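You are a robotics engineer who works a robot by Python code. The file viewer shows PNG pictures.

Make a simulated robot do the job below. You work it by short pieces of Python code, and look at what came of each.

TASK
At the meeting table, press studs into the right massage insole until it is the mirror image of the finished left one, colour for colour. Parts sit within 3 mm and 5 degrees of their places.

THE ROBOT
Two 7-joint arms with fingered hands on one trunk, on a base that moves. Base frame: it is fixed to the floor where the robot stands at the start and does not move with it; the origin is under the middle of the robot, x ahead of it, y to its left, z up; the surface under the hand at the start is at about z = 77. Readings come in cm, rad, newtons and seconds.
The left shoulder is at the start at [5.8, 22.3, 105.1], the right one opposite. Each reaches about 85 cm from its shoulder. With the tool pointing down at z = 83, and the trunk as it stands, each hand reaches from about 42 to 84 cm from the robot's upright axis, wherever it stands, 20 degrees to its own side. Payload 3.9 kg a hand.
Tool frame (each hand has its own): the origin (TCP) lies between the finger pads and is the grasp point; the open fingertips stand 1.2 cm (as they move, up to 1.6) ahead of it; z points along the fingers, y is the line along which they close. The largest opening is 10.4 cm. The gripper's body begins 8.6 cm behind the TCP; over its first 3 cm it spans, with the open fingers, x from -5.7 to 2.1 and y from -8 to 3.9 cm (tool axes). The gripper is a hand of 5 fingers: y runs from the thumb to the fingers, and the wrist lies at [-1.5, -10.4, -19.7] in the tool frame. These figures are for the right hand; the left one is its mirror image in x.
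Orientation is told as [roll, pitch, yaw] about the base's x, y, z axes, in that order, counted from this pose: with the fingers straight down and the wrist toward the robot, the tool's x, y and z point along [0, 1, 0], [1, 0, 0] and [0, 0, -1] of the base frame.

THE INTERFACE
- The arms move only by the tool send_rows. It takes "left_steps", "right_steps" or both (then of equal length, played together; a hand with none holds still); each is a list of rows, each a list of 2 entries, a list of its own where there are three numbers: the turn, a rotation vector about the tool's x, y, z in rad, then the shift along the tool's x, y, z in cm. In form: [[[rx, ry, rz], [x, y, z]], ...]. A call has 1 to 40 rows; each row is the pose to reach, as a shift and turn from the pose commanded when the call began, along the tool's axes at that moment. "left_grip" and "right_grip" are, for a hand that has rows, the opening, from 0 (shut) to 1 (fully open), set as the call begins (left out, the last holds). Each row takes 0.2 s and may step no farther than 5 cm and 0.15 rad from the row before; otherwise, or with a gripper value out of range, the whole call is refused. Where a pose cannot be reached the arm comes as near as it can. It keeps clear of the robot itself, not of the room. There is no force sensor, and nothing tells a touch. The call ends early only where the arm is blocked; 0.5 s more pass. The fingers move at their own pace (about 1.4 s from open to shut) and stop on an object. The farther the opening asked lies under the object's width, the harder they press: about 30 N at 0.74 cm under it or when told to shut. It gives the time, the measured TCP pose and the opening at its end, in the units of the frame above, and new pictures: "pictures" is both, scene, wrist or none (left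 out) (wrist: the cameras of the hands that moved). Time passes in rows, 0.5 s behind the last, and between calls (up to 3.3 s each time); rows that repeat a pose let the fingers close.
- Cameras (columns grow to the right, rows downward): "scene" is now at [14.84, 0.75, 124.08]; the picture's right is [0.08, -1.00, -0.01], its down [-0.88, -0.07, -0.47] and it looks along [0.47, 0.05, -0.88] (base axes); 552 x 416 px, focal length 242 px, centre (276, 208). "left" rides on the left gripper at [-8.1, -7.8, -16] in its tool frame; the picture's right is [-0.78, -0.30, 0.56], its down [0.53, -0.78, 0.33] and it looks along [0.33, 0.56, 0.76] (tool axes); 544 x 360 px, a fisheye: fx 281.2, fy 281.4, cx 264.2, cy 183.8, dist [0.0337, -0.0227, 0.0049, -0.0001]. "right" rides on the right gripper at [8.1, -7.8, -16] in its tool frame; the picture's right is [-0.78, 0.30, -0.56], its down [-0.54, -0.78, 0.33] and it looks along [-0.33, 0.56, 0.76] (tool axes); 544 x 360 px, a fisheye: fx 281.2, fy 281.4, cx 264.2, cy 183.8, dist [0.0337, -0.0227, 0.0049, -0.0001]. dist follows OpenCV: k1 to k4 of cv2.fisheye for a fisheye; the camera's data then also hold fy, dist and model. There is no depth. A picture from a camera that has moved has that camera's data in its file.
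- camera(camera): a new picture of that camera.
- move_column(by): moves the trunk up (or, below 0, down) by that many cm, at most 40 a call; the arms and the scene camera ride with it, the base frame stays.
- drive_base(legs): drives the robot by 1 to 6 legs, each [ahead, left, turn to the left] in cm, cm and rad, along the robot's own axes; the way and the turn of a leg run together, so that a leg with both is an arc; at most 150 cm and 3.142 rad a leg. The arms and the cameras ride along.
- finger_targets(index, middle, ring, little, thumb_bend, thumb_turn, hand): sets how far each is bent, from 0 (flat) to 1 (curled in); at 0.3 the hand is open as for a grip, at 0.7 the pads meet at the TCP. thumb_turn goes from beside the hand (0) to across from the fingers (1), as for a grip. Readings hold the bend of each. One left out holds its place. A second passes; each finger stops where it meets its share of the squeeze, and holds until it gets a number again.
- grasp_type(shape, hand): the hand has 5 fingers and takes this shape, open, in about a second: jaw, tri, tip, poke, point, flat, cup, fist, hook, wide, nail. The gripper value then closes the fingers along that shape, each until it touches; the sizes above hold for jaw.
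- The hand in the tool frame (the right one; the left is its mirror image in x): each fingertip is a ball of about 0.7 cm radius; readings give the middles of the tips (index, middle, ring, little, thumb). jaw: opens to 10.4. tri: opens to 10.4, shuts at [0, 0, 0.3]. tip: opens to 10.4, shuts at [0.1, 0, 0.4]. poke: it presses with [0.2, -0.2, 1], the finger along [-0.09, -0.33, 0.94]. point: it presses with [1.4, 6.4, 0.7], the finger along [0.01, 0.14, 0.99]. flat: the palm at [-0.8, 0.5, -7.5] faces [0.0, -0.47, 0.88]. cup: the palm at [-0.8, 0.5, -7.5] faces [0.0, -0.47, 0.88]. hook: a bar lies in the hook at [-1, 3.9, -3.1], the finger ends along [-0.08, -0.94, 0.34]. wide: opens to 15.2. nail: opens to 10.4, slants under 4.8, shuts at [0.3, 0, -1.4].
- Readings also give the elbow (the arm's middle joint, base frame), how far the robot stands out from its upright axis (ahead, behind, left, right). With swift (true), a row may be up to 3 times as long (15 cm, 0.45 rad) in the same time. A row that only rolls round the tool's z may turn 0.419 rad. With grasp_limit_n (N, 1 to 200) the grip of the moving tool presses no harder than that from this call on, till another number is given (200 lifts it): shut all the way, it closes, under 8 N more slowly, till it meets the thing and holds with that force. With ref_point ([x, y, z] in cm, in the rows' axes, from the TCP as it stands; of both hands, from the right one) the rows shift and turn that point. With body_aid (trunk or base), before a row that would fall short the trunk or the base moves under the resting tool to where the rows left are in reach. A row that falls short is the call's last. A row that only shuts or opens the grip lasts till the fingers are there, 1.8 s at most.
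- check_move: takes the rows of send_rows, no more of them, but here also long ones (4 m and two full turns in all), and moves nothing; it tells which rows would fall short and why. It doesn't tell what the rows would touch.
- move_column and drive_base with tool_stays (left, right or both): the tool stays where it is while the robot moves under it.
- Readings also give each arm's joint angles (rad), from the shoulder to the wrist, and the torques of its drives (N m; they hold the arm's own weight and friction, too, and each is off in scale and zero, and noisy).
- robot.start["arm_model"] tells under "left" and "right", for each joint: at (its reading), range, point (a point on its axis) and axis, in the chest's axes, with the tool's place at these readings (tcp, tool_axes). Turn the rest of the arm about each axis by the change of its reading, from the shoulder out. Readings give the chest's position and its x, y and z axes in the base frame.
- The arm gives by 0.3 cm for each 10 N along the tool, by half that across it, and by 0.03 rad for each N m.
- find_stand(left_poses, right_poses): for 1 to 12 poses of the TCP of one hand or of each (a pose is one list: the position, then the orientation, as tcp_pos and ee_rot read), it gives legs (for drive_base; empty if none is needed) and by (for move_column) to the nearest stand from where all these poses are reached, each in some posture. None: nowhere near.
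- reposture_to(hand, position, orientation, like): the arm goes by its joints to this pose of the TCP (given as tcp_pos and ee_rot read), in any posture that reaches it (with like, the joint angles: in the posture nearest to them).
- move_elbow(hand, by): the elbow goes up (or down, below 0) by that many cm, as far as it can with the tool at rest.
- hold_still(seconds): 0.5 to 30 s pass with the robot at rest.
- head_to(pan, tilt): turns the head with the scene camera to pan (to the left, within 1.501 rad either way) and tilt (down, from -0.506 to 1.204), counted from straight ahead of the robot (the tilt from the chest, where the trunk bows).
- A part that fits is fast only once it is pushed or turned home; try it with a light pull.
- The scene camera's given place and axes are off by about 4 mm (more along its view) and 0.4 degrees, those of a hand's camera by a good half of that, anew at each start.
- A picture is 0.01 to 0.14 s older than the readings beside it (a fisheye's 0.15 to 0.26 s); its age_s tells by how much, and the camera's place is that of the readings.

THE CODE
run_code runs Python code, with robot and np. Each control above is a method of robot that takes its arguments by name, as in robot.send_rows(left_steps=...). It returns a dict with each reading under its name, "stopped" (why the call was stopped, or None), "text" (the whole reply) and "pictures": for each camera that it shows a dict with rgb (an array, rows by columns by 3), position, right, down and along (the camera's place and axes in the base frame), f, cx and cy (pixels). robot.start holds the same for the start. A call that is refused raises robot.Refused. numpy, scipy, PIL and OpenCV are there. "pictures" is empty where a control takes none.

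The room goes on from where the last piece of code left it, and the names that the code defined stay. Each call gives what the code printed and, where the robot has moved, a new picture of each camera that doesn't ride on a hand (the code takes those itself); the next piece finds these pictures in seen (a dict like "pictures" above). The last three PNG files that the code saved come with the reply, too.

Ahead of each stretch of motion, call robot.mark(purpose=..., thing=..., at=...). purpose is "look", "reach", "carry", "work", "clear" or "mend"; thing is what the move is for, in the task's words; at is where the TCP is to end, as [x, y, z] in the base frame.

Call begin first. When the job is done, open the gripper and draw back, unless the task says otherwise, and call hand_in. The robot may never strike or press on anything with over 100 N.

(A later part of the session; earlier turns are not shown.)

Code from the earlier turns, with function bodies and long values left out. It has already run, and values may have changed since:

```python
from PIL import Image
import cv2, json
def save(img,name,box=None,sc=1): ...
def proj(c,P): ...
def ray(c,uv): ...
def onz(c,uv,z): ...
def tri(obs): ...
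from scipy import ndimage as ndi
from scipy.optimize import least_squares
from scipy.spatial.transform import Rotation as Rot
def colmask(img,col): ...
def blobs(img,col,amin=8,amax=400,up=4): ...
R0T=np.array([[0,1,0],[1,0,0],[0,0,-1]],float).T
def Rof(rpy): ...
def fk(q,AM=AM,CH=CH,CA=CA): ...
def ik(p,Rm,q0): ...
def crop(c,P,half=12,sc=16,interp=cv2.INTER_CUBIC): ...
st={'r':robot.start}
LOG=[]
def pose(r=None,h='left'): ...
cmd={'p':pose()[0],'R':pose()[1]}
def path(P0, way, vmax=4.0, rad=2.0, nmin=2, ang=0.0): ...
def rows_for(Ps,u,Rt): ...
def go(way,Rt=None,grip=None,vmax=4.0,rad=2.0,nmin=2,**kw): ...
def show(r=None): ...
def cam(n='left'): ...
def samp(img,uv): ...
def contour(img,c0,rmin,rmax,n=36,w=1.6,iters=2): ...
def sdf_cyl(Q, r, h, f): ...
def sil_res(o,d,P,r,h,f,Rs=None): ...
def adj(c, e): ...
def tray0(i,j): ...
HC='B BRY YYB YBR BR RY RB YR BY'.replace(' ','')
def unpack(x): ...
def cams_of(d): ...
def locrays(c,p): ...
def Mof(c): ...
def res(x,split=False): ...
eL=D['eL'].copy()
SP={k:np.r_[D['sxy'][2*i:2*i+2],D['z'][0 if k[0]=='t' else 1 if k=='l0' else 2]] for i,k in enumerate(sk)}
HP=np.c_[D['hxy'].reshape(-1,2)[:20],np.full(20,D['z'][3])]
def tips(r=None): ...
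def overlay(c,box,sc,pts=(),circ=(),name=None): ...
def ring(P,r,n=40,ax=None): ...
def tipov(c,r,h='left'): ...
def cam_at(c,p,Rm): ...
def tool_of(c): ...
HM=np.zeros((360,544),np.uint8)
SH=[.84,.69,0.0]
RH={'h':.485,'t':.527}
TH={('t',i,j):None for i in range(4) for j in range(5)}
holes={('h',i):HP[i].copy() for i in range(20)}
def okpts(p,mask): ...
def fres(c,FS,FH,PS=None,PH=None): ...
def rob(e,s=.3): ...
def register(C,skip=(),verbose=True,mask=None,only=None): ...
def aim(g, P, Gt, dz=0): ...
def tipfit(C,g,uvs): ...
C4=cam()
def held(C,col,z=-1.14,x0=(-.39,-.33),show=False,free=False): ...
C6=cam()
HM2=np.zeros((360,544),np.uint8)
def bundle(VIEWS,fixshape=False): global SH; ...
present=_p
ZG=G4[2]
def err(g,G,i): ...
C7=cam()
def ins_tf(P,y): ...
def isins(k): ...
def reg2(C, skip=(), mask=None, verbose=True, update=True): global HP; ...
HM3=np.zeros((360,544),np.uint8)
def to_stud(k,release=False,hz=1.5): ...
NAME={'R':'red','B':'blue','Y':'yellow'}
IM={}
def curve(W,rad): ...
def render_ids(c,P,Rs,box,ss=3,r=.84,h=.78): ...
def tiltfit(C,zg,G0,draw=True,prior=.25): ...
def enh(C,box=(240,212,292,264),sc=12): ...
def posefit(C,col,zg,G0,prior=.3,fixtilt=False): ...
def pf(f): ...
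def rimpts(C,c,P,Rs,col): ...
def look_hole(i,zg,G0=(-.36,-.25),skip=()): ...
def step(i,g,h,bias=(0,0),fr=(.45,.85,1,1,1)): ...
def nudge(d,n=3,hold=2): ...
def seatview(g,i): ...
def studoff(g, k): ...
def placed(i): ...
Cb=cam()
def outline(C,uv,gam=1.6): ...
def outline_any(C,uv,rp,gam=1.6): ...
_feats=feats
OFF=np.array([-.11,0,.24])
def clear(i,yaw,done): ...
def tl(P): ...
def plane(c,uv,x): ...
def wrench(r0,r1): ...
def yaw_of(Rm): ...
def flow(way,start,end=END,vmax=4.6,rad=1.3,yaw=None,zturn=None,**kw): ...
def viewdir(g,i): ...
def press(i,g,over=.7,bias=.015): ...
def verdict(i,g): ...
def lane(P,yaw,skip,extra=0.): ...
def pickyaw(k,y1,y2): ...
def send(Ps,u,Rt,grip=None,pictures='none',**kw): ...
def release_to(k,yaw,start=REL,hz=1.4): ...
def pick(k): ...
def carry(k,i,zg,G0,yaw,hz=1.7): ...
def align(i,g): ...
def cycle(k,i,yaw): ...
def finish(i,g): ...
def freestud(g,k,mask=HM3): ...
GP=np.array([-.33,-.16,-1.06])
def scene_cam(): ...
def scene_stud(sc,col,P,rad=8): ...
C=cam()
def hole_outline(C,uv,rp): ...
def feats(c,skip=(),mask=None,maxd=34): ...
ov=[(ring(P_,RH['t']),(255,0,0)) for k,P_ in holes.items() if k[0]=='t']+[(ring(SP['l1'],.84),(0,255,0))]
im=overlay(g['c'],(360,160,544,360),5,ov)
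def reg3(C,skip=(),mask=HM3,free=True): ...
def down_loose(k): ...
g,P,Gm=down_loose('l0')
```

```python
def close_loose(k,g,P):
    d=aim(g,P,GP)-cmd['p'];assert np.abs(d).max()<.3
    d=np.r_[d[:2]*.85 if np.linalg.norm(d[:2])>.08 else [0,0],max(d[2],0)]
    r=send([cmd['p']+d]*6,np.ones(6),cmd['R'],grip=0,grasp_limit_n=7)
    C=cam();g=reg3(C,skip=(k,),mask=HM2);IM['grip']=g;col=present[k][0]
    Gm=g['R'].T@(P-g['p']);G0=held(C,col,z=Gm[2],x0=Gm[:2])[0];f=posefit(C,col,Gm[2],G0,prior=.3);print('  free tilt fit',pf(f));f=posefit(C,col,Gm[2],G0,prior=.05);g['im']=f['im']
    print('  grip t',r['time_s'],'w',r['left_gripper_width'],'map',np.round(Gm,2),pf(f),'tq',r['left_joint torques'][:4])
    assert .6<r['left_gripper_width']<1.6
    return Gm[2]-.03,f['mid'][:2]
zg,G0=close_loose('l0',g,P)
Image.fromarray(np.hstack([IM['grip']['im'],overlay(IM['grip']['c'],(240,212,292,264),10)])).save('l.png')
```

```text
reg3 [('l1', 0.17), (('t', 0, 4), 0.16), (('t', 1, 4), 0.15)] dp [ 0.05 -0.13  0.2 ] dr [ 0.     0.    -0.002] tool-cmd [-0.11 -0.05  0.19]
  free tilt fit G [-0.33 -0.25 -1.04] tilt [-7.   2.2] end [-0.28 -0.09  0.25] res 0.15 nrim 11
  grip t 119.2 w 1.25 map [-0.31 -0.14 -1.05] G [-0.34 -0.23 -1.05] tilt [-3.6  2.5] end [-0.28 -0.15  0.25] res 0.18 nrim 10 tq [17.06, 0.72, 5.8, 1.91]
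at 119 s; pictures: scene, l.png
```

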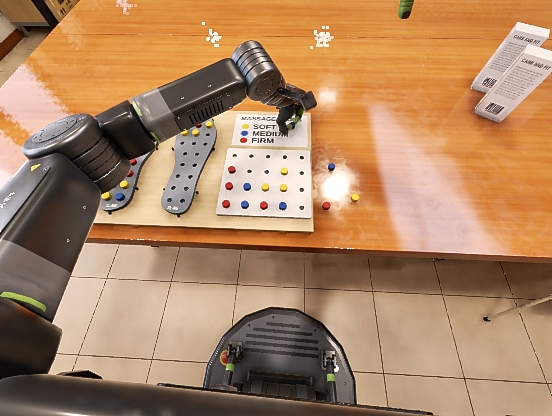

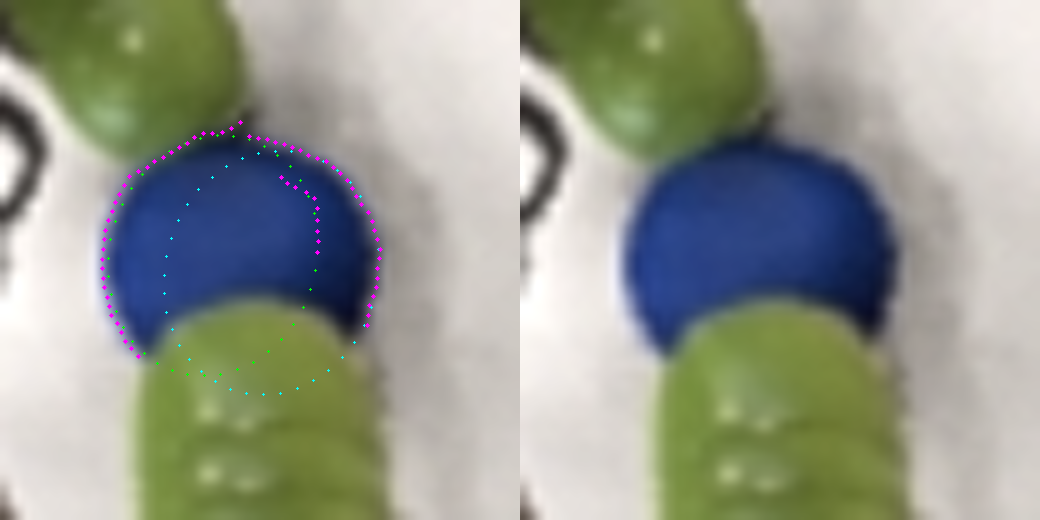

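```python
def carry(k,i,zg,G0,yaw,hz=1.7):
    col=present[k][0];assert col==HC[i],(col,HC[i])
    seat=HP[i]+[0,0,SH[1]]-Rof([0,0,yaw])@np.r_[G0,zg]
    robot.mark(purpose='carry',thing=NAME[col]+' stud',at=np.round(seat,1).tolist())
    tg=seat+[0,0,hz]-OFF;p0=cmd['p'];zc=tg[2]+1.7
    kw=dict(grip=0,grasp_limit_n=10) if k[0]=='l' else {}
    r=flow([[*p0[:2],zc],[*tg[:2],zc],tg],start=(.3,.8,1.3,2.2,3.4),yaw=yaw,zturn=80.3,**kw)
    del present[k]
    if k[0]=='t': holes['t',int(k[1]),int(k[2])]=TH['t',int(k[1]),int(k[2])]
    return look_hole(i,zg,G0)
print(lane(HP[6],-.72,None))
g=carry('l0',6,zg,G0,-.72)
f=posefit(g['C'],'B',zg,g['G'],prior=.3);print(pf(f))
Image.fromarray(np.hstack([f['im'],overlay(g['c'],(240,212,292,264),10),overlay(C6,(240,212,292,264),10)])).save('l.png')
```

```text
0.4726963764498574
  reg n=19 ins=6 res 0.10 dp [ 0.03 -0.02 -0.01] insole [-0.065 -0.041  0.   ] tool-cmd [-0.14  0.11  0.12] []
  t 123.0 w 1.13 G [-0.36 -0.23 -1.08] tilt [-1.7  0.7] end [-0.34 -0.19  0.22] res 0.41 nrim 10 ERR [-0.005  0.128  1.58 ] tq [16.12, 2.38, 6.95, 1.88]
G [-0.32 -0.31 -1.06] tilt [-13.9  -1.8] end [-0.36 -0.    0.2 ] res 0.25 nrim 13
at 123 s; pictures: scene, l.png
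```

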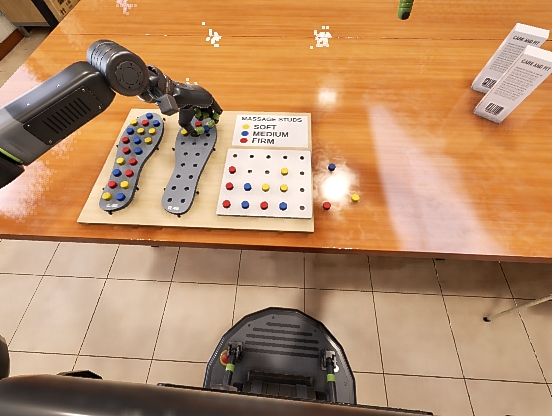

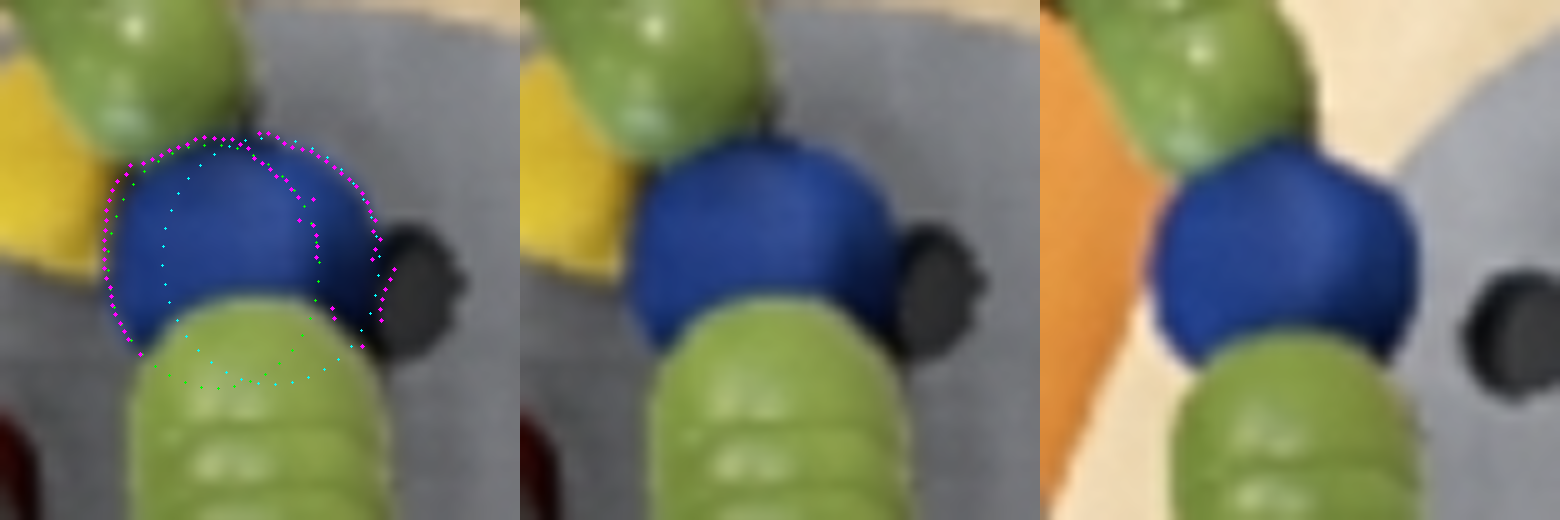

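```python
def camavg(n=6):
    Cs=[cam() for _ in range(n)];A=np.mean([c['rgb'].astype(float)/c['rgb'][200:280,230:310].mean() for c in Cs],0)*np.mean([c['rgb'][200:280,230:310].mean() for c in Cs])
    C=dict(Cs[0]);C['rgb']=np.uint8(np.clip(A+.5,0,255));C['f32']=A.astype(np.float32);return C
Ca=camavg()
def enhb(C,box=(244,218,284,258),sc=13,ch=(0,.5,.5)):
    im=C.get('f32',C['rgb'])[box[1]:box[3],box[0]:box[2]].astype(np.float32)@np.float32(ch)
    g=cv2.resize(np.log(im+5),None,fx=sc,fy=sc,interpolation=cv2.INTER_CUBIC);m=np.median(g[150:250,150:300])
    return cv2.applyColorMap(np.uint8(np.clip((g-m+.7)/.95,0,1)*255),cv2.COLORMAP_TURBO)[...,::-1].copy()
c=cam_at(Ca,np.zeros(3),R0T);ims=[]
for tx in (0,-7,-14):
    Rs=Rot.from_rotvec(R0T@[np.radians(tx),0,0]).as_matrix();P=R0T@np.array([-.34,-.21,-.69])+Rs@[0,0,.39]
    ims.append(overlay(c,(244,218,284,258),13,[(ring(P,.82,ax=Rs[:,2]),(0,255,0)),(ring(P-Rs[:,2]*SH[1],.84,ax=Rs[:,2]),(255,255,255))]))
Image.fromarray(np.vstack([np.hstack([enhb(Ca),enhb(IM['grip']['C']),enhb(C7)]),np.hstack(ims)])).save('l.png')
```

```text
at 123 s; pictures: l.png
```

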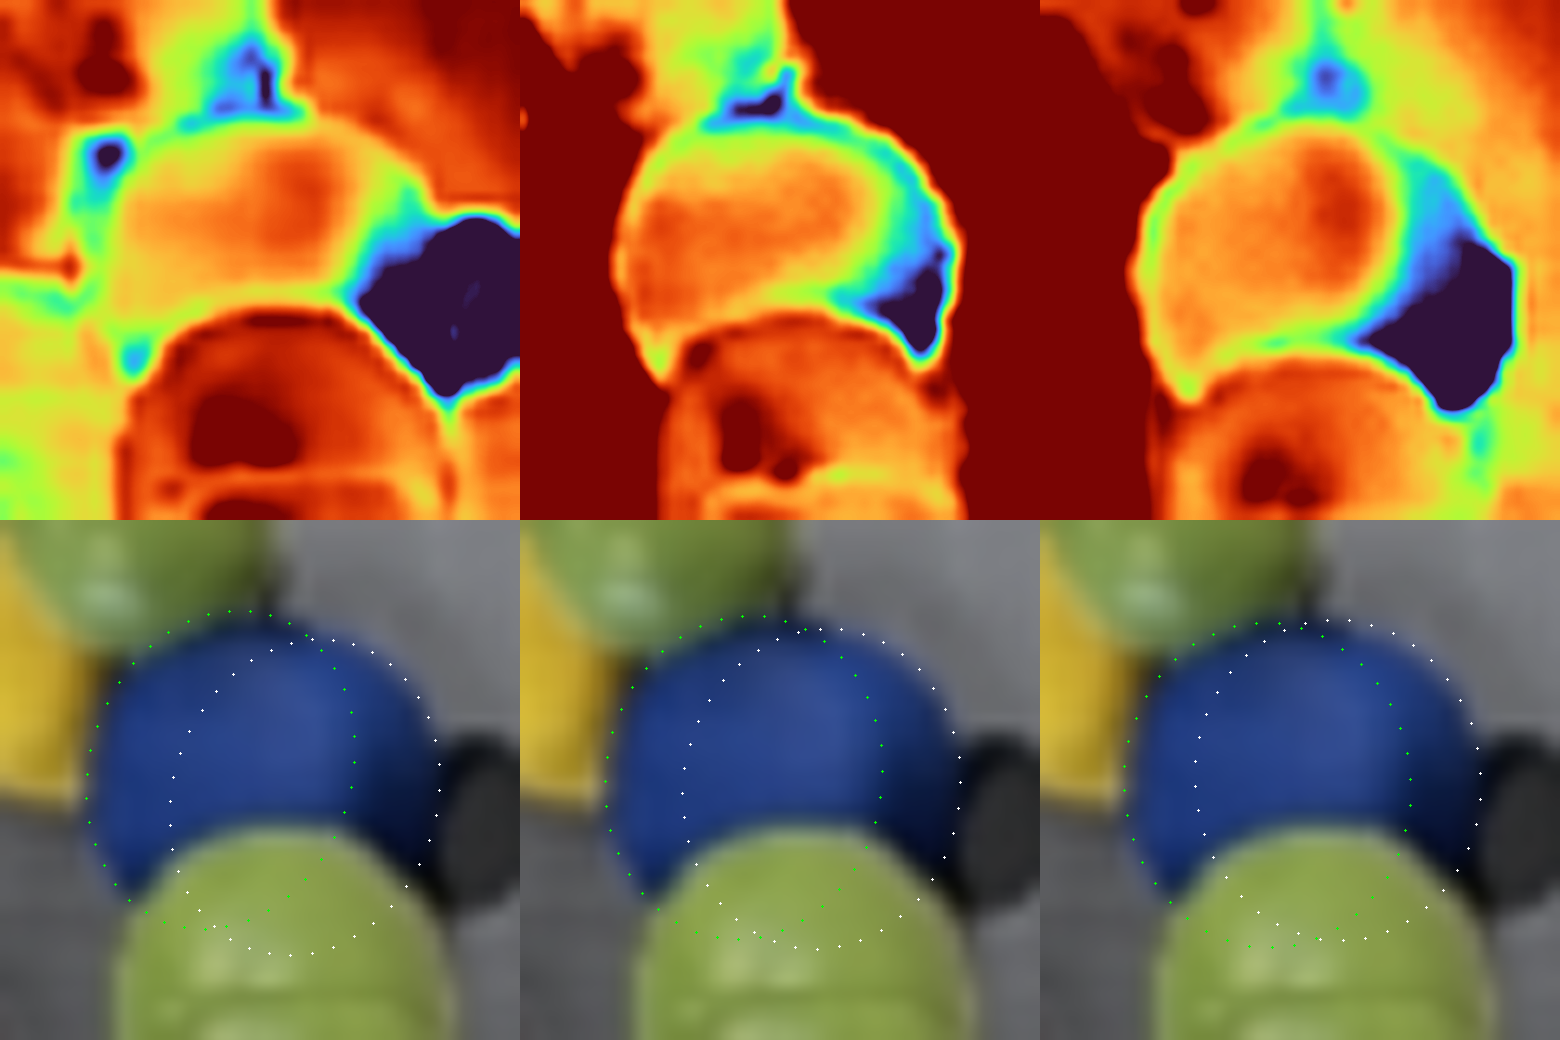

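```python
_outline2=outline
def outline(C,uv,gam=1.6):
    p=_outline2(C,uv,gam);d=p-uv;n=d/np.linalg.norm(d,axis=1)[:,None];o=samp(C['rgb'].astype(float),p+2.5*n);a=np.degrees(np.arctan2(d[:,1],d[:,0]))
    green=(o[:,1]>o[:,0]*1.0)&(o[:,1]>o[:,2]*1.2);green=ndi.binary_dilation(green,iterations=2)
    hole=(o.max(1)<.45*np.median(o.max(1)))&(np.abs(a)<50);hole=ndi.binary_dilation(hole,iterations=2)
    return p[~(green&(a<0))&~hole]
ims=[]
for C,col,z,G0_ in ((Ca,'B',-1.08,(-.34,-.2)),(IM['grip']['C'],'B',-1.05,(-.34,-.2)),(IM['g']['C'],'Y',-1.05,(-.4,-.19)),(Cb,'Y',-1.11,(-.18,-.13)),(C4,'B',ZG,(-.4,-.35)),(C7,'B',ZG,(-.4,-.35))):
    f=posefit(C,col,z,G0_,prior=.3);print(pf(f),'| upright',np.round(posefit(C,col,z,G0_,fixtilt=True)['G'],2));ims.append(f['im'])
Image.fromarray(np.vstack([np.hstack(ims[:3]),np.hstack(ims[3:6])])).save('l.png')
```

```text
G [-0.33 -0.26 -1.07] tilt [-10.8   0.4] end [-0.32 -0.02  0.2 ] res 0.21 nrim 12 | upright [-0.33 -0.16 -1.08]
G [-0.32 -0.26 -1.05] tilt [-8.4  1.3] end [-0.3  -0.08  0.24] res 0.13 nrim 11 | upright [-0.31 -0.19 -1.05]
G [-0.4  -0.15 -1.05] tilt [0.4 1.3] end [-0.37 -0.16  0.25] res 0.21 nrim 9 | upright [-0.4  -0.16 -1.05]
G [-0.19 -0.18 -1.11] tilt [-2.8 -0.6] end [-0.2  -0.12  0.19] res 0.18 nrim 9 | upright [-0.19 -0.16 -1.11]
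G [-0.43 -0.37 -1.17] tilt [-5.  -2.5] end [-0.49 -0.25  0.12] res 0.16 nrim 12 | upright [-0.45 -0.31 -1.17]
G [-0.39 -0.36 -1.17] tilt [-1.7 -0.1] end [-0.39 -0.32  0.13] res 0.24 nrim 12 | upright [-0.39 -0.34 -1.17]
at 123 s; pictures: l.png
```

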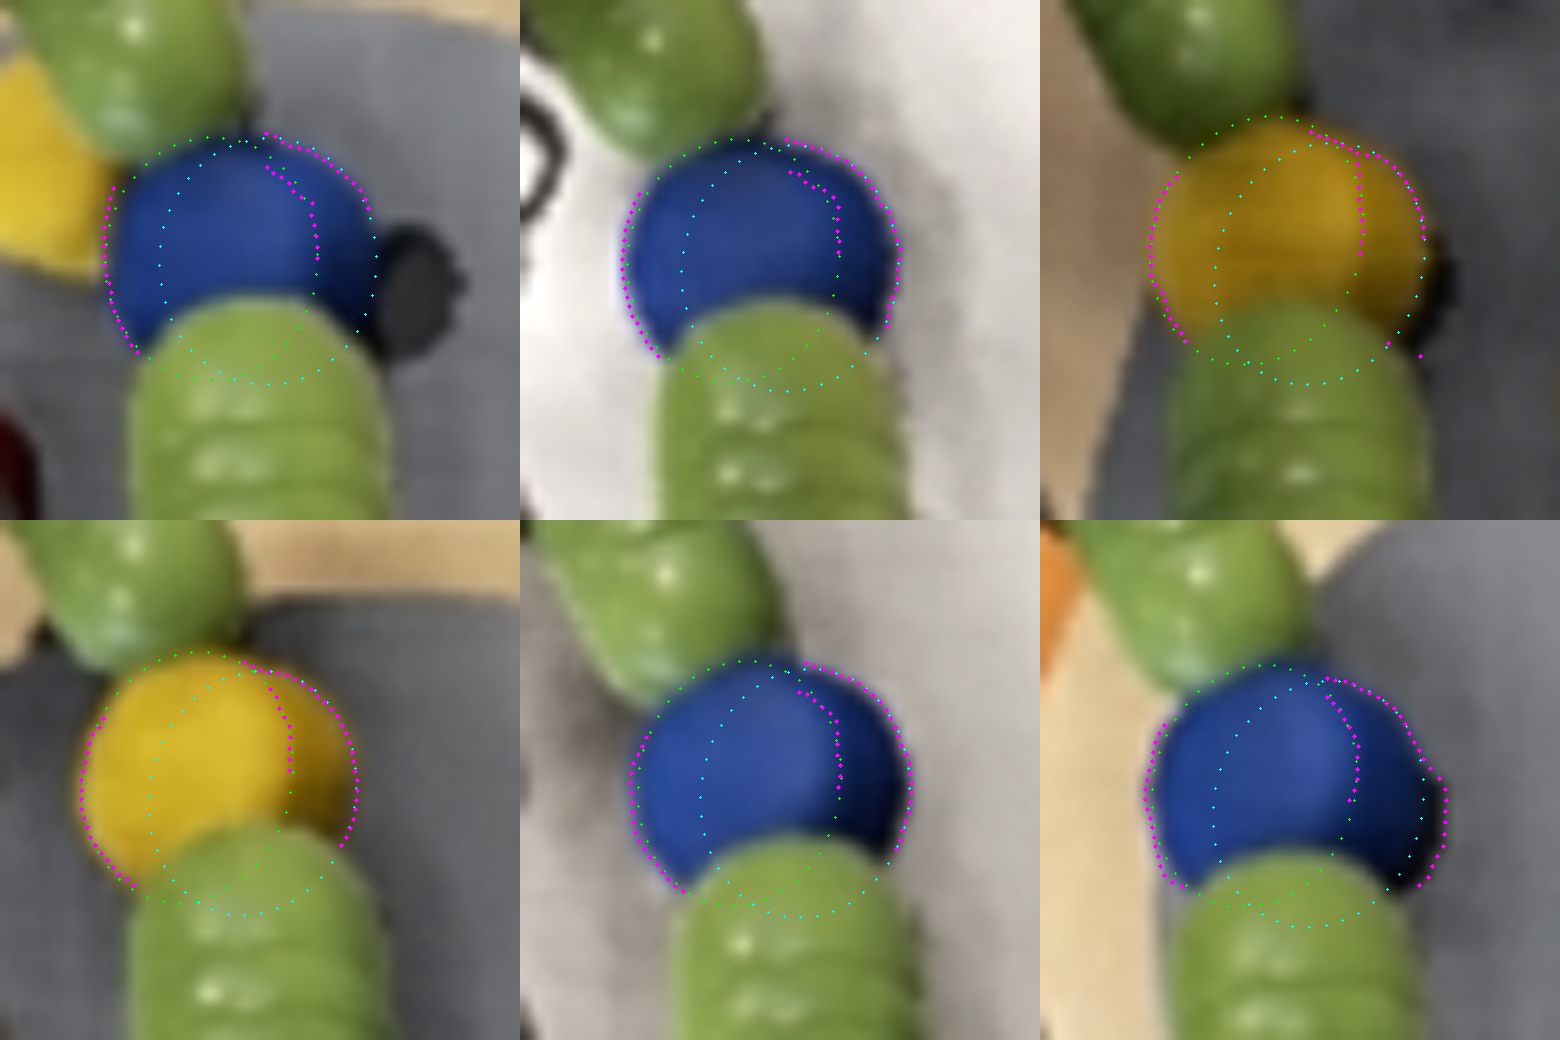

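```python
TB={'B':-3.,'Y':-1.,'R':-2.}
def look_hole(i,zg,G0=(-.36,-.25),skip=()):
    C=cam();g=reg2(C,mask=HM2,skip=skip);G0=held(C,HC[i],z=zg,x0=G0)[0];f=posefit(C,HC[i],zg,G0,prior=.15)
    g['f']=f;g['G']=f['mid']-[0,0,.39];g['im']=f['im'];TL.append(f['tl']-[TB[HC[i]],0]);t=np.radians(np.mean(TL,0))
    t=np.sign(t)*np.maximum(np.abs(t)-.025,0)*(0 if skip else 1)      # only a clear lean counts
    g['Gs']=g['G']+.85*np.array([t[1],-t[0],0]);g['e']=err(g,g['Gs'],i);IM['over']=g
    print('  t',st['r']['time_s'],'w',st['r']['left_gripper_width'],pf(f),'aim',np.round(g['Gs'][:2],2),'ERR',np.round(g['e'],3),'tq',st['r']['left_joint torques'][:4])
    return g
TL=[np.array([-5.5,1.])]
def align(i,g):
    assert np.linalg.norm(g['e'][:2])<.5 and np.abs(np.mean(TL,0)).max()<11
    g['e']=g['e']-[0,.4*(g['p'][1]-cmd['p'][1]),0]
    step(i,g,.75,fr=(.35,.75,.95,1,1));g=look_hole(i,g['G'][2],g['G'][:2])
    if np.linalg.norm(g['e'][:2])>.12:
        g['e']=g['e']*[.7,.7,1];step(i,g,.62,fr=(.7,1,1,1));g=look_hole(i,g['G'][2],g['G'][:2])
    return g
SHEET=[]
g=look_hole(6,zg,(-.33,-.18));g2=finish(6,g)
```

```text
reg n=20 ins=7 res 0.10 dp [ 0.03 -0.02 -0.01] insole [-0.005 -0.001  0.   ] tool-cmd [-0.15  0.11  0.12] []
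  t 123.0 w 1.13 G [-0.34 -0.23 -1.07] tilt [-7.3  1.1] end [-0.31 -0.06  0.22] res 0.18 nrim 11 aim [-0.33 -0.13] ERR [0.081 0.088 1.578] tq [16.12, 2.38, 6.95, 1.88]
  reg n=18 ins=6 res 0.11 dp [-0.06 -0.01  0.12] insole [ 0.003 -0.007 -0.   ] tool-cmd [-0.13 -0.06  0.37] []
  t 124.0 w 1.13 G [-0.34 -0.32 -1.07] tilt [-8.9 -0.6] end [-0.36 -0.12  0.21] res 0.18 nrim 11 aim [-0.35 -0.2 ] ERR [-0.051 -0.089  1.001] tq [15.58, 2.36, 6.84, 1.44]
  reg n=17 ins=6 res 0.12 dp [ 0.01 -0.13  0.12] insole [ 0.097 -0.049  0.011] tool-cmd [-0.18 -0.02  1.02] []
  t 125.6 w 1.31 G [-0.26 -0.09 -1.06] tilt [-10.6  10. ] end [-0.03  0.14  0.19] res 0.11 nrim 10 aim [-0.19 -0.02] ERR [ 0.071  0.033 -0.047] tq [9.91, 1.8, 2.44, 0.65]
  PRESS hole 6 off seat [0.04 0.03] seat z in tool -1.12 deflection 0.78 OK
at 126 s; pictures: scene, l.png
```

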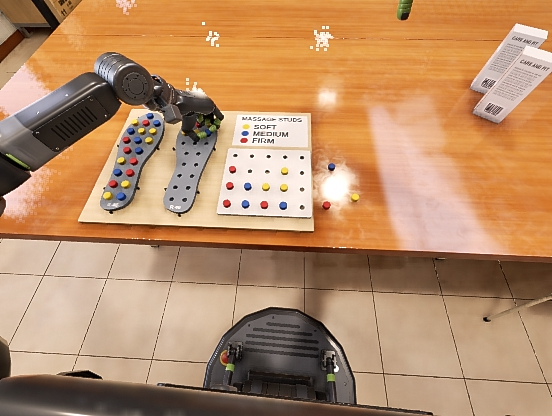

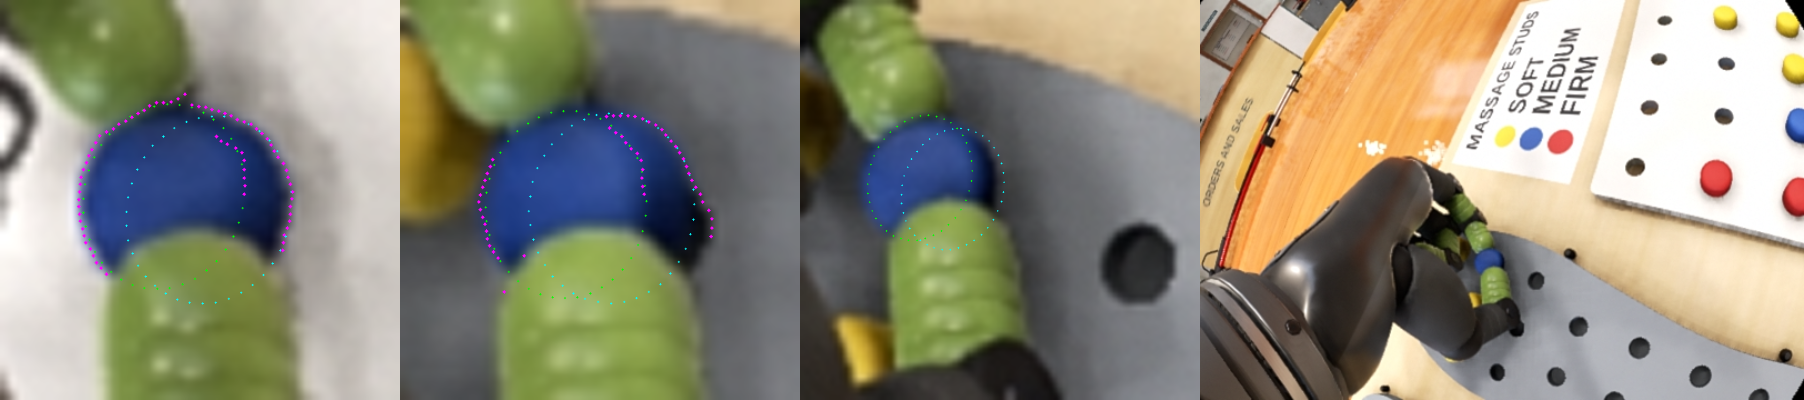

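```python
Ca=camavg();g=reg2(Ca,mask=HM2,skip=('p6',));P=SP['p6']
a=overlay(g['c'],(244,218,284,258),13,[(ring(P,.82),(0,255,0)),(ring(P-[0,0,SH[1]],.84),(255,255,255))])
Image.fromarray(np.hstack([overlay(g['c'],(244,218,284,258),13),a,enhb(Ca)])).save('l.png')
sc=scene_cam();Image.fromarray(np.hstack([overlay(sc,(190,112,225,147),20),overlay(sc,(190,112,225,147),20,[(ring(P,.84),(0,255,0)),(ring(P-[0,0,SH[1]],.84),(255,255,255)),(ring(HP[9],.5),(255,0,0))])])).save('a.png')
```

```text
reg n=17 ins=6 res 0.10 dp [ 0.01 -0.13  0.12] insole [-0.005  0.001  0.002] tool-cmd [-0.18 -0.02  1.03] []
at 126 s; pictures: l.png, a.png
```

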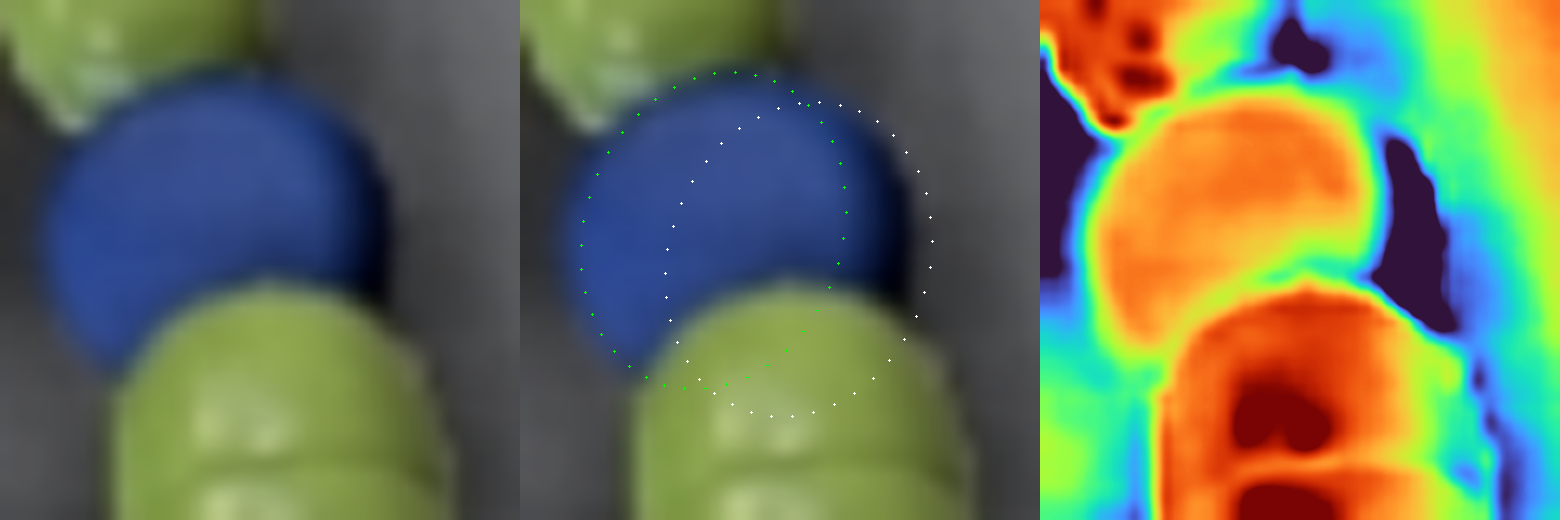

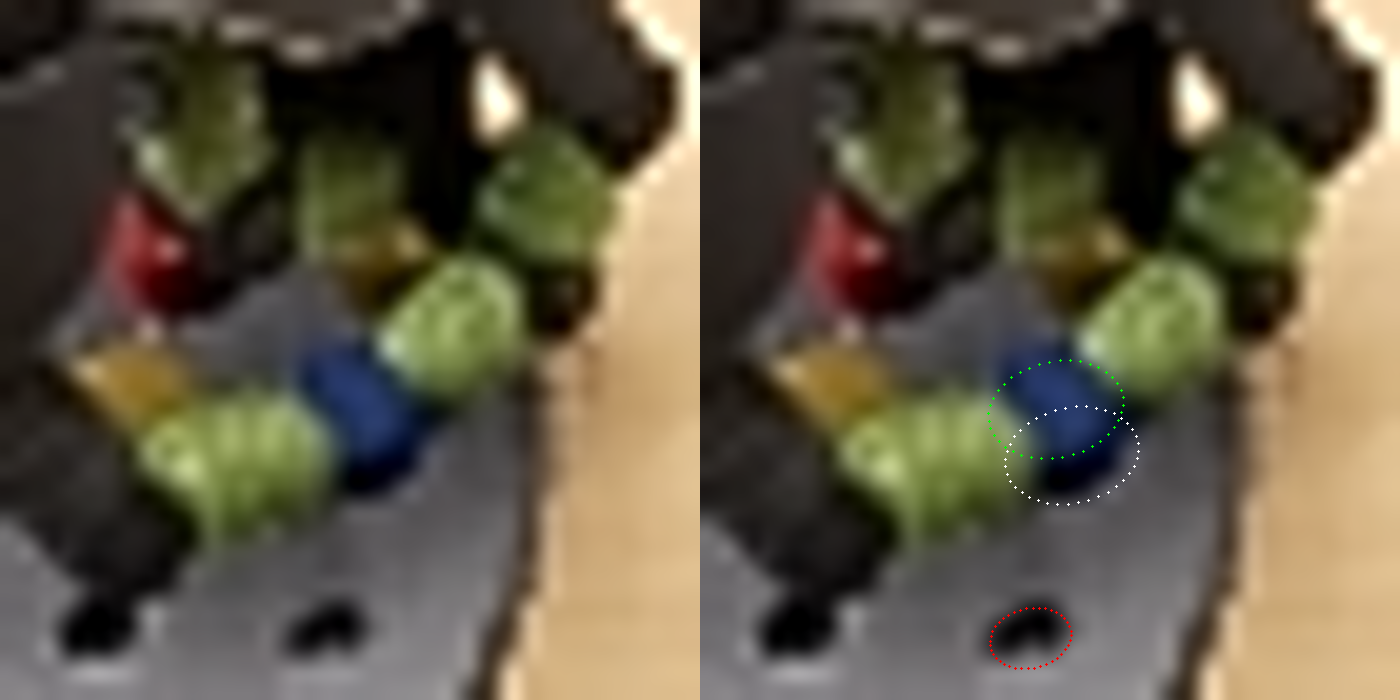

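```python
Hh=g['R'].T@(HP[6]-g['p']);print('hole mouth in tool',np.round(Hh,2))
for z in (-1.3,-1.4,-1.5):
    f=posefit(Ca,'B',z,(-.37,-.15),prior=1.);ax=(f['end']-f['G'])/1.3;t=np.arccos(ax[2])
    low_head=f['G'][2]+ax[2]*.776+.84*np.sin(t);print(pf(f),'head edge below surface %.2f'%(low_head-Hh[2]),'end centre',np.round(f['end']-Hh,2),'high edge depth %.2f'%(f['end'][2]-.43*np.sin(t)-Hh[2]))
Image.fromarray(f['im']).save('l.png')
for p,r in LOG[-2:]: print(r['left_fingertips'][0],r['left_fingertips'][4])
```

```text
hole mouth in tool [-0.25 -0.06 -0.34]
G [-0.38 -0.25 -1.28] tilt [-15.4  10.7] end [-0.14  0.09 -0.05] res 0.12 nrim 10 head edge below surface 0.07 end centre [0.11 0.15 0.3 ] high edge depth 0.16
G [-0.43 -0.28 -1.38] tilt [-13.5  10.7] end [-0.19  0.02 -0.14] res 0.18 nrim 9 head edge below surface -0.05 end centre [0.06 0.09 0.2 ] high edge depth 0.08
G [-0.48 -0.37 -1.48] tilt [-16.4  10.3] end [-0.25 -0.   -0.25] res 0.25 nrim 10 head edge below surface -0.12 end centre [-0.    0.06  0.09] high edge depth -0.05
[-0.25, 1.29, -1.37] [-0.35, -1.37, -1.48]
[-0.4, 1.21, -1.59] [-0.26, -1.42, -1.7]
at 126 s; pictures: l.png
```

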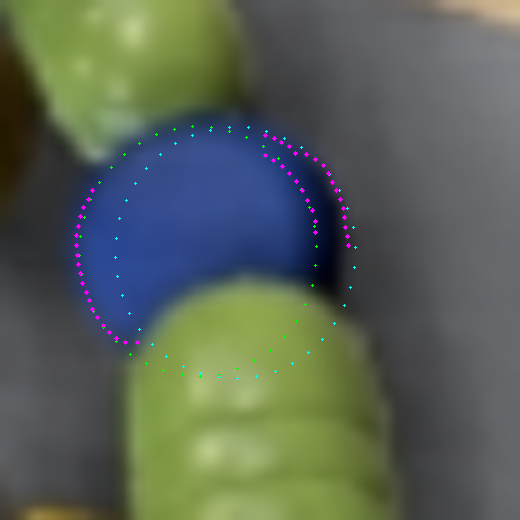

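```python
del present['p6'];del SP['p6'];holes['h',6]=HP[6].copy()
robot.mark(purpose='mend',thing='blue stud',at=np.round(cmd['p']+[0,0,.8],1).tolist())
nudge(np.array([0,0,.85])-.08*viewdir(g,6),3,2);show()
Ca=camavg(4);g=reg2(Ca,mask=HM2,skip=(('h',6),));Hh=g['R'].T@(HP[6]-g['p']);print('hole mouth in tool',np.round(Hh,2),st['r']['left_joint torques'])
for z in (-1.1,-1.25,-1.4):
    f=posefit(Ca,'B',z,(-.37,-.15),prior=1.);print(pf(f),'end centre',np.round(f['end']-Hh,2))
P=HP[6]+[0,0,SH[1]]
Image.fromarray(np.hstack([f['im'],overlay(g['c'],(244,218,284,258),13,[(ring(P,.82),(0,255,0)),(ring(HP[6],.84),(255,255,255))]),enhb(Ca)])).save('l.png')
```

```text
t 126.7 cmd [59.3  22.56 78.5 ] pos [59.07, 22.47, 78.65] rot [-0.002, -0.001, -0.714] w 1.09 tips [-0.39, 1.18, -1.38] [-0.33, -1.45, -1.48] chest [2.03, 0.07, 105.76]
  reg n=18 ins=6 res 0.11 dp [-0.05  0.02  0.09] insole [ 0.011 -0.004  0.002] tool-cmd [-0.14 -0.03  0.33] []
hole mouth in tool [-0.19 -0.05 -0.19] [15.4, 2.81, 6.37, 1.63, 0.06, 0.71, -0.05]
G [-0.29 -0.24 -1.08] tilt [-16.  10.] end [-0.06  0.12  0.15] res 0.15 nrim 9 end centre [0.13 0.16 0.34]
G [-0.36 -0.3  -1.24] tilt [-11.8   7.8] end [-0.18 -0.03  0.02] res 0.17 nrim 10 end centre [0.01 0.02 0.21]
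G [-0.44 -0.39 -1.39] tilt [-12.    7.7] end [-0.26 -0.12 -0.13] res 0.25 nrim 10 end centre [-0.07 -0.07  0.06]
at 127 s; pictures: scene, l.png
```

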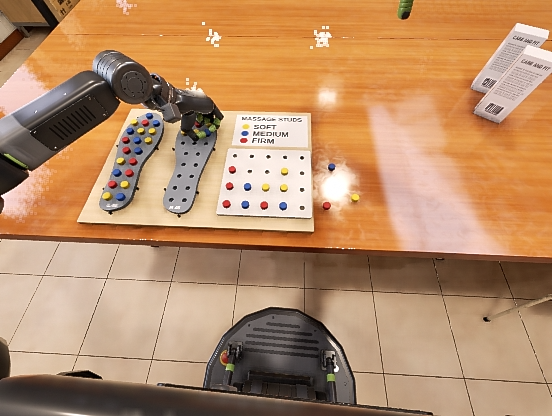

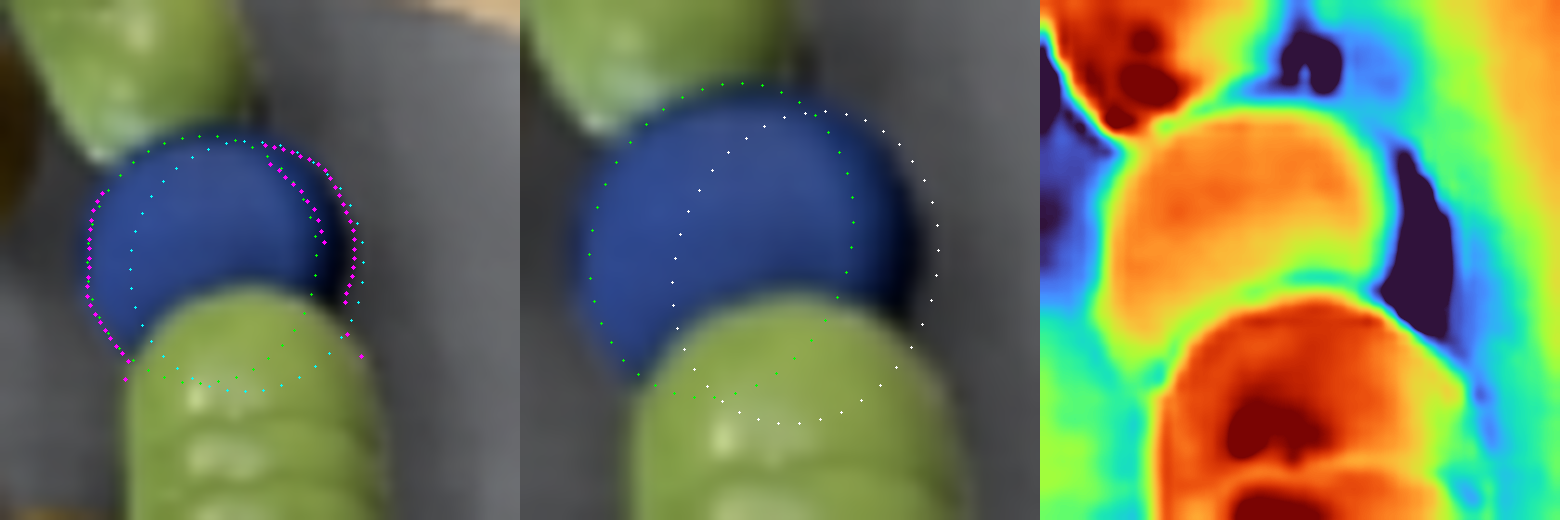

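```python
r=send([cmd['p']]*4,np.ones(4),cmd['R'],grip=.2);show()
Ca=camavg(4);g=reg2(Ca,mask=HM3,skip=(('h',6),));P=HP[6]+[0,0,SH[1]];print('seat in tool',np.round(g['R'].T@(P-g['p']),2))
Image.fromarray(np.hstack([overlay(g['c'],(244,218,284,258),13),overlay(g['c'],(244,218,284,258),13,[(ring(P,.82),(0,255,0)),(ring(HP[6],.84),(255,255,255))]),enhb(Ca)])).save('l.png')
sc=scene_cam();Image.fromarray(np.hstack([overlay(sc,(190,112,225,147),20),overlay(sc,(190,112,225,147),20,[(ring(P,.84),(0,255,0)),(ring(P-[0,0,SH[1]],.84),(255,255,255)),(ring(HP[9],.5),(255,0,0))])])).save('a.png')
```

```text
t 128.4 cmd [59.3  22.56 78.5 ] pos [59.21, 22.53, 78.67] rot [-0.002, 0.001, -0.714] w 2.2 tips [-0.29, 1.85, -1.37] [-0.26, -1.96, -1.5] chest [2.07, 0.07, 105.77]
  reg n=17 ins=5 res 0.12 dp [-0.06 -0.07  0.09] insole [-0.009 -0.006 -0.   ] tool-cmd [-0.16 -0.06  0.28] []
seat in tool [-0.16 -0.05 -1.01]
at 128 s; pictures: scene, l.png, a.png
```

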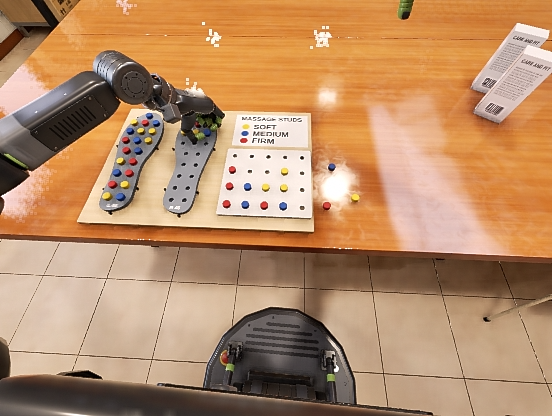

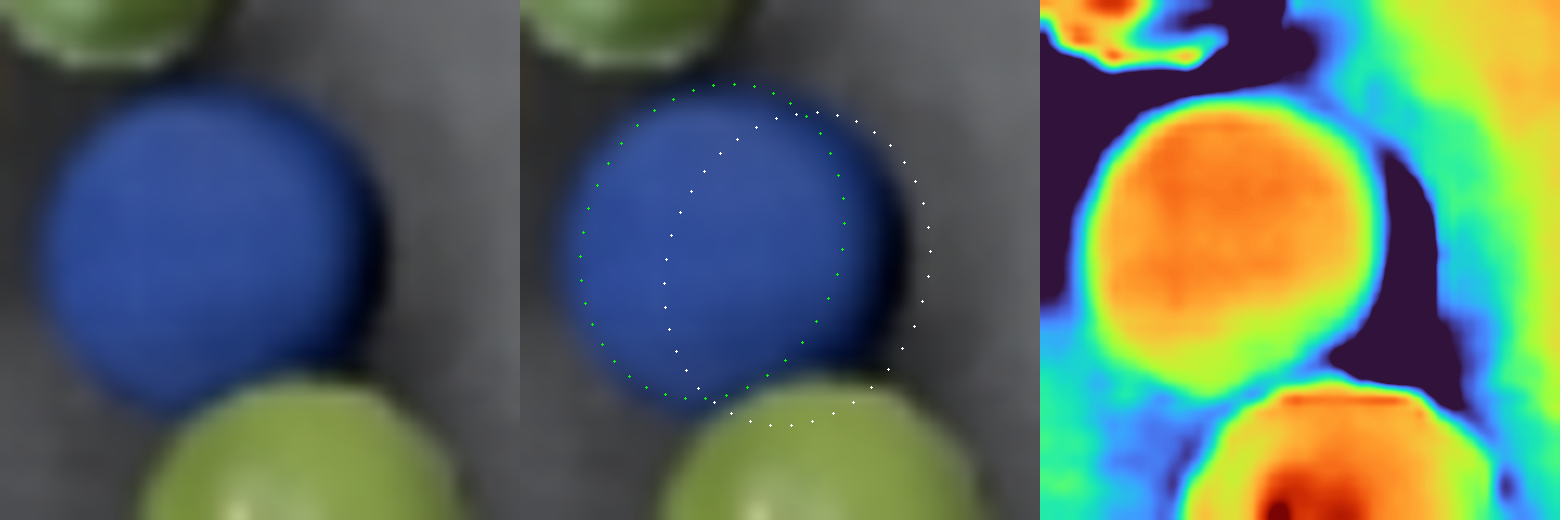

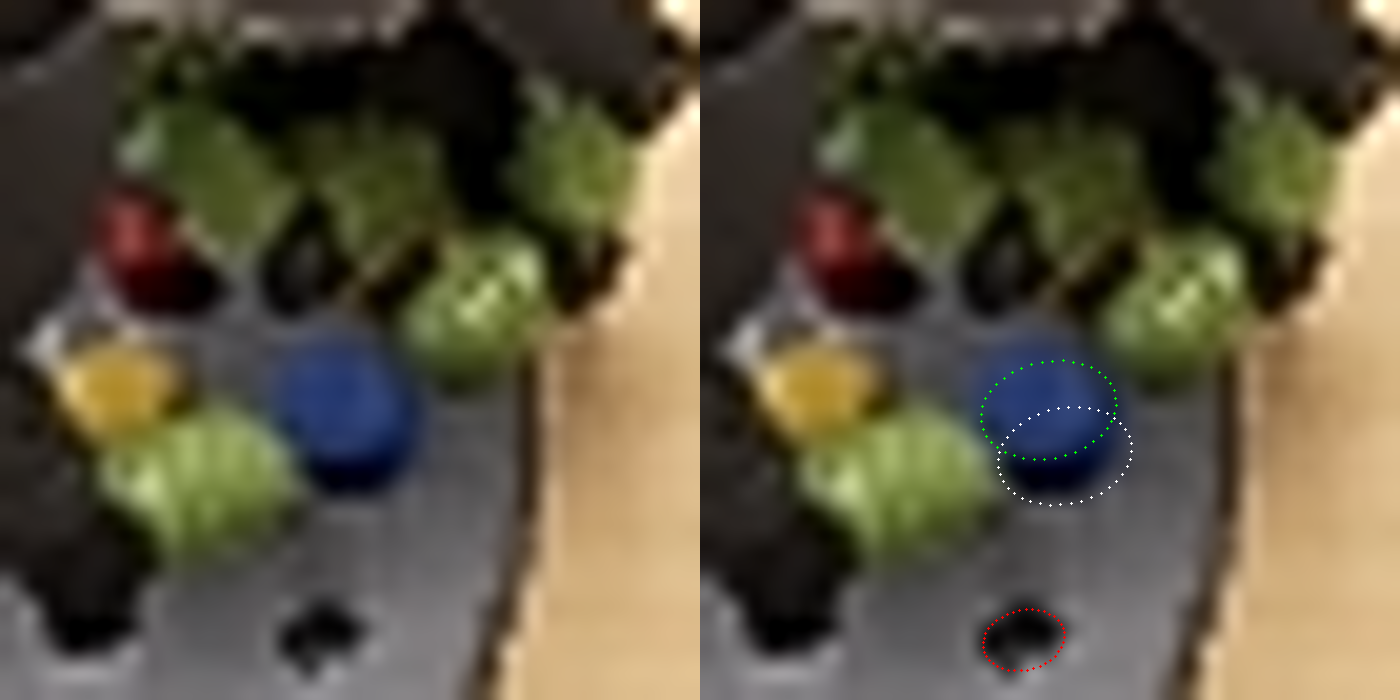

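```python
def freepose(g,col,P0,t0=(0,0),rim=None):
    # leaning stud whose head's low edge lies on the insole; both rims from brightness
    c=g['c'];C=g['C'];lum=np.log(C.get('f32',C['rgb']).astype(float)@[0,.5,.5]+5)
    def un(x):
        Rs=Rot.from_rotvec([x[2],x[3],0]).as_matrix();t=np.hypot(x[2],x[3]);B=np.array([P0[0]+x[0],P0[1]+x[1],HP[0,2]+.84*np.sin(t)])
        return B+Rs[:,2]*SH[1],Rs,B
    x=np.r_[0,0,t0]
    for it in range(3):
        P,Rs,B=un(x);uv=proj(c,P)[0];pts=[]
        for a in np.radians(np.arange(0,360,8.)):
            di=np.array([np.cos(a),np.sin(a)]);rr=np.arange(7,16,.1);q=uv+di*rr[:,None];pr=ndi.map_coordinates(lum,[q[:,1]-.5,q[:,0]-.5],order=3);gr=-np.gradient(ndi.gaussian_filter1d(pr,4))
            j=gr.argmax()
            if gr[j]*10>.13 and 3<j<len(rr)-4: pts.append(q[j])
        pts=np.array(pts);dr=ray(c,pts)
        def f(x):
            P,Rs,B=un(x);d=dr@Rs;o=(c['position']-P)@Rs;q=o+d*(-o[2]/d[:,2])[:,None];return rob((np.hypot(q[:,0],q[:,1])-(rim or .82))*13,.4)
        x=least_squares(f,x,x_scale=.1).x
    P,Rs,B=un(x);im=overlay(c,(244,218,284,258),13,[(ring(P,.82,ax=Rs[:,2]),(0,255,0)),(ring(B,.84,ax=Rs[:,2]),(255,255,255)),(ring(HP[6],.505),(255,0,0)),(ring(B-Rs[:,2]*.52,.43,ax=Rs[:,2]),(255,255,0))])
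    for q in pts: cv2.circle(im,(int((q[0]-244)*13),int((q[1]-218)*13)),2,(255,0,255),-1)
    return P,Rs,B,im
ims=[]
for rim in (.80,.83):
    P,Rs,B,im=freepose(g,'B',HP[6],(0,-.28),rim);ax=Rs[:,2];t=np.arccos(ax[2]);E=B-ax*.52;ims.append(im)
    print('axis',np.round(ax,2),'tilt %.1f'%np.degrees(t),'underside',np.round(B-HP[6],2),'end',np.round(E-HP[6],2),'top in tool',np.round(g['R'].T@(P-g['p']),2))
    rg=ring(E,.43,ax=ax);hi=rg[rg[:,2].argmax()];print('  high edge',np.round(hi-HP[6],2),'radius %.2f'%np.linalg.norm((hi-HP[6])[:2]))
Image.fromarray(np.hstack(ims)).save('l.png')
overlay(sc,(190,112,225,147),20,[(ring(P,.82,ax=ax),(0,255,0)),(ring(B,.84,ax=ax),(255,255,255))],name='a.png')
```

```text
axis [-0.6   0.24  0.77] tilt 40.0 underside [ 0.11 -0.2   0.54] end [ 0.42 -0.32  0.14] top in tool [-0.4  -0.31 -1.37]
  high edge [ 0.74 -0.42  0.42] radius 0.85
axis [-0.46  0.31  0.83] tilt 33.8 underside [ 0.01 -0.24  0.47] end [ 0.25 -0.41  0.03] top in tool [-0.38 -0.31 -1.35]
  high edge [ 0.53 -0.63  0.27] radius 0.82
at 128 s; pictures: l.png, a.png
```

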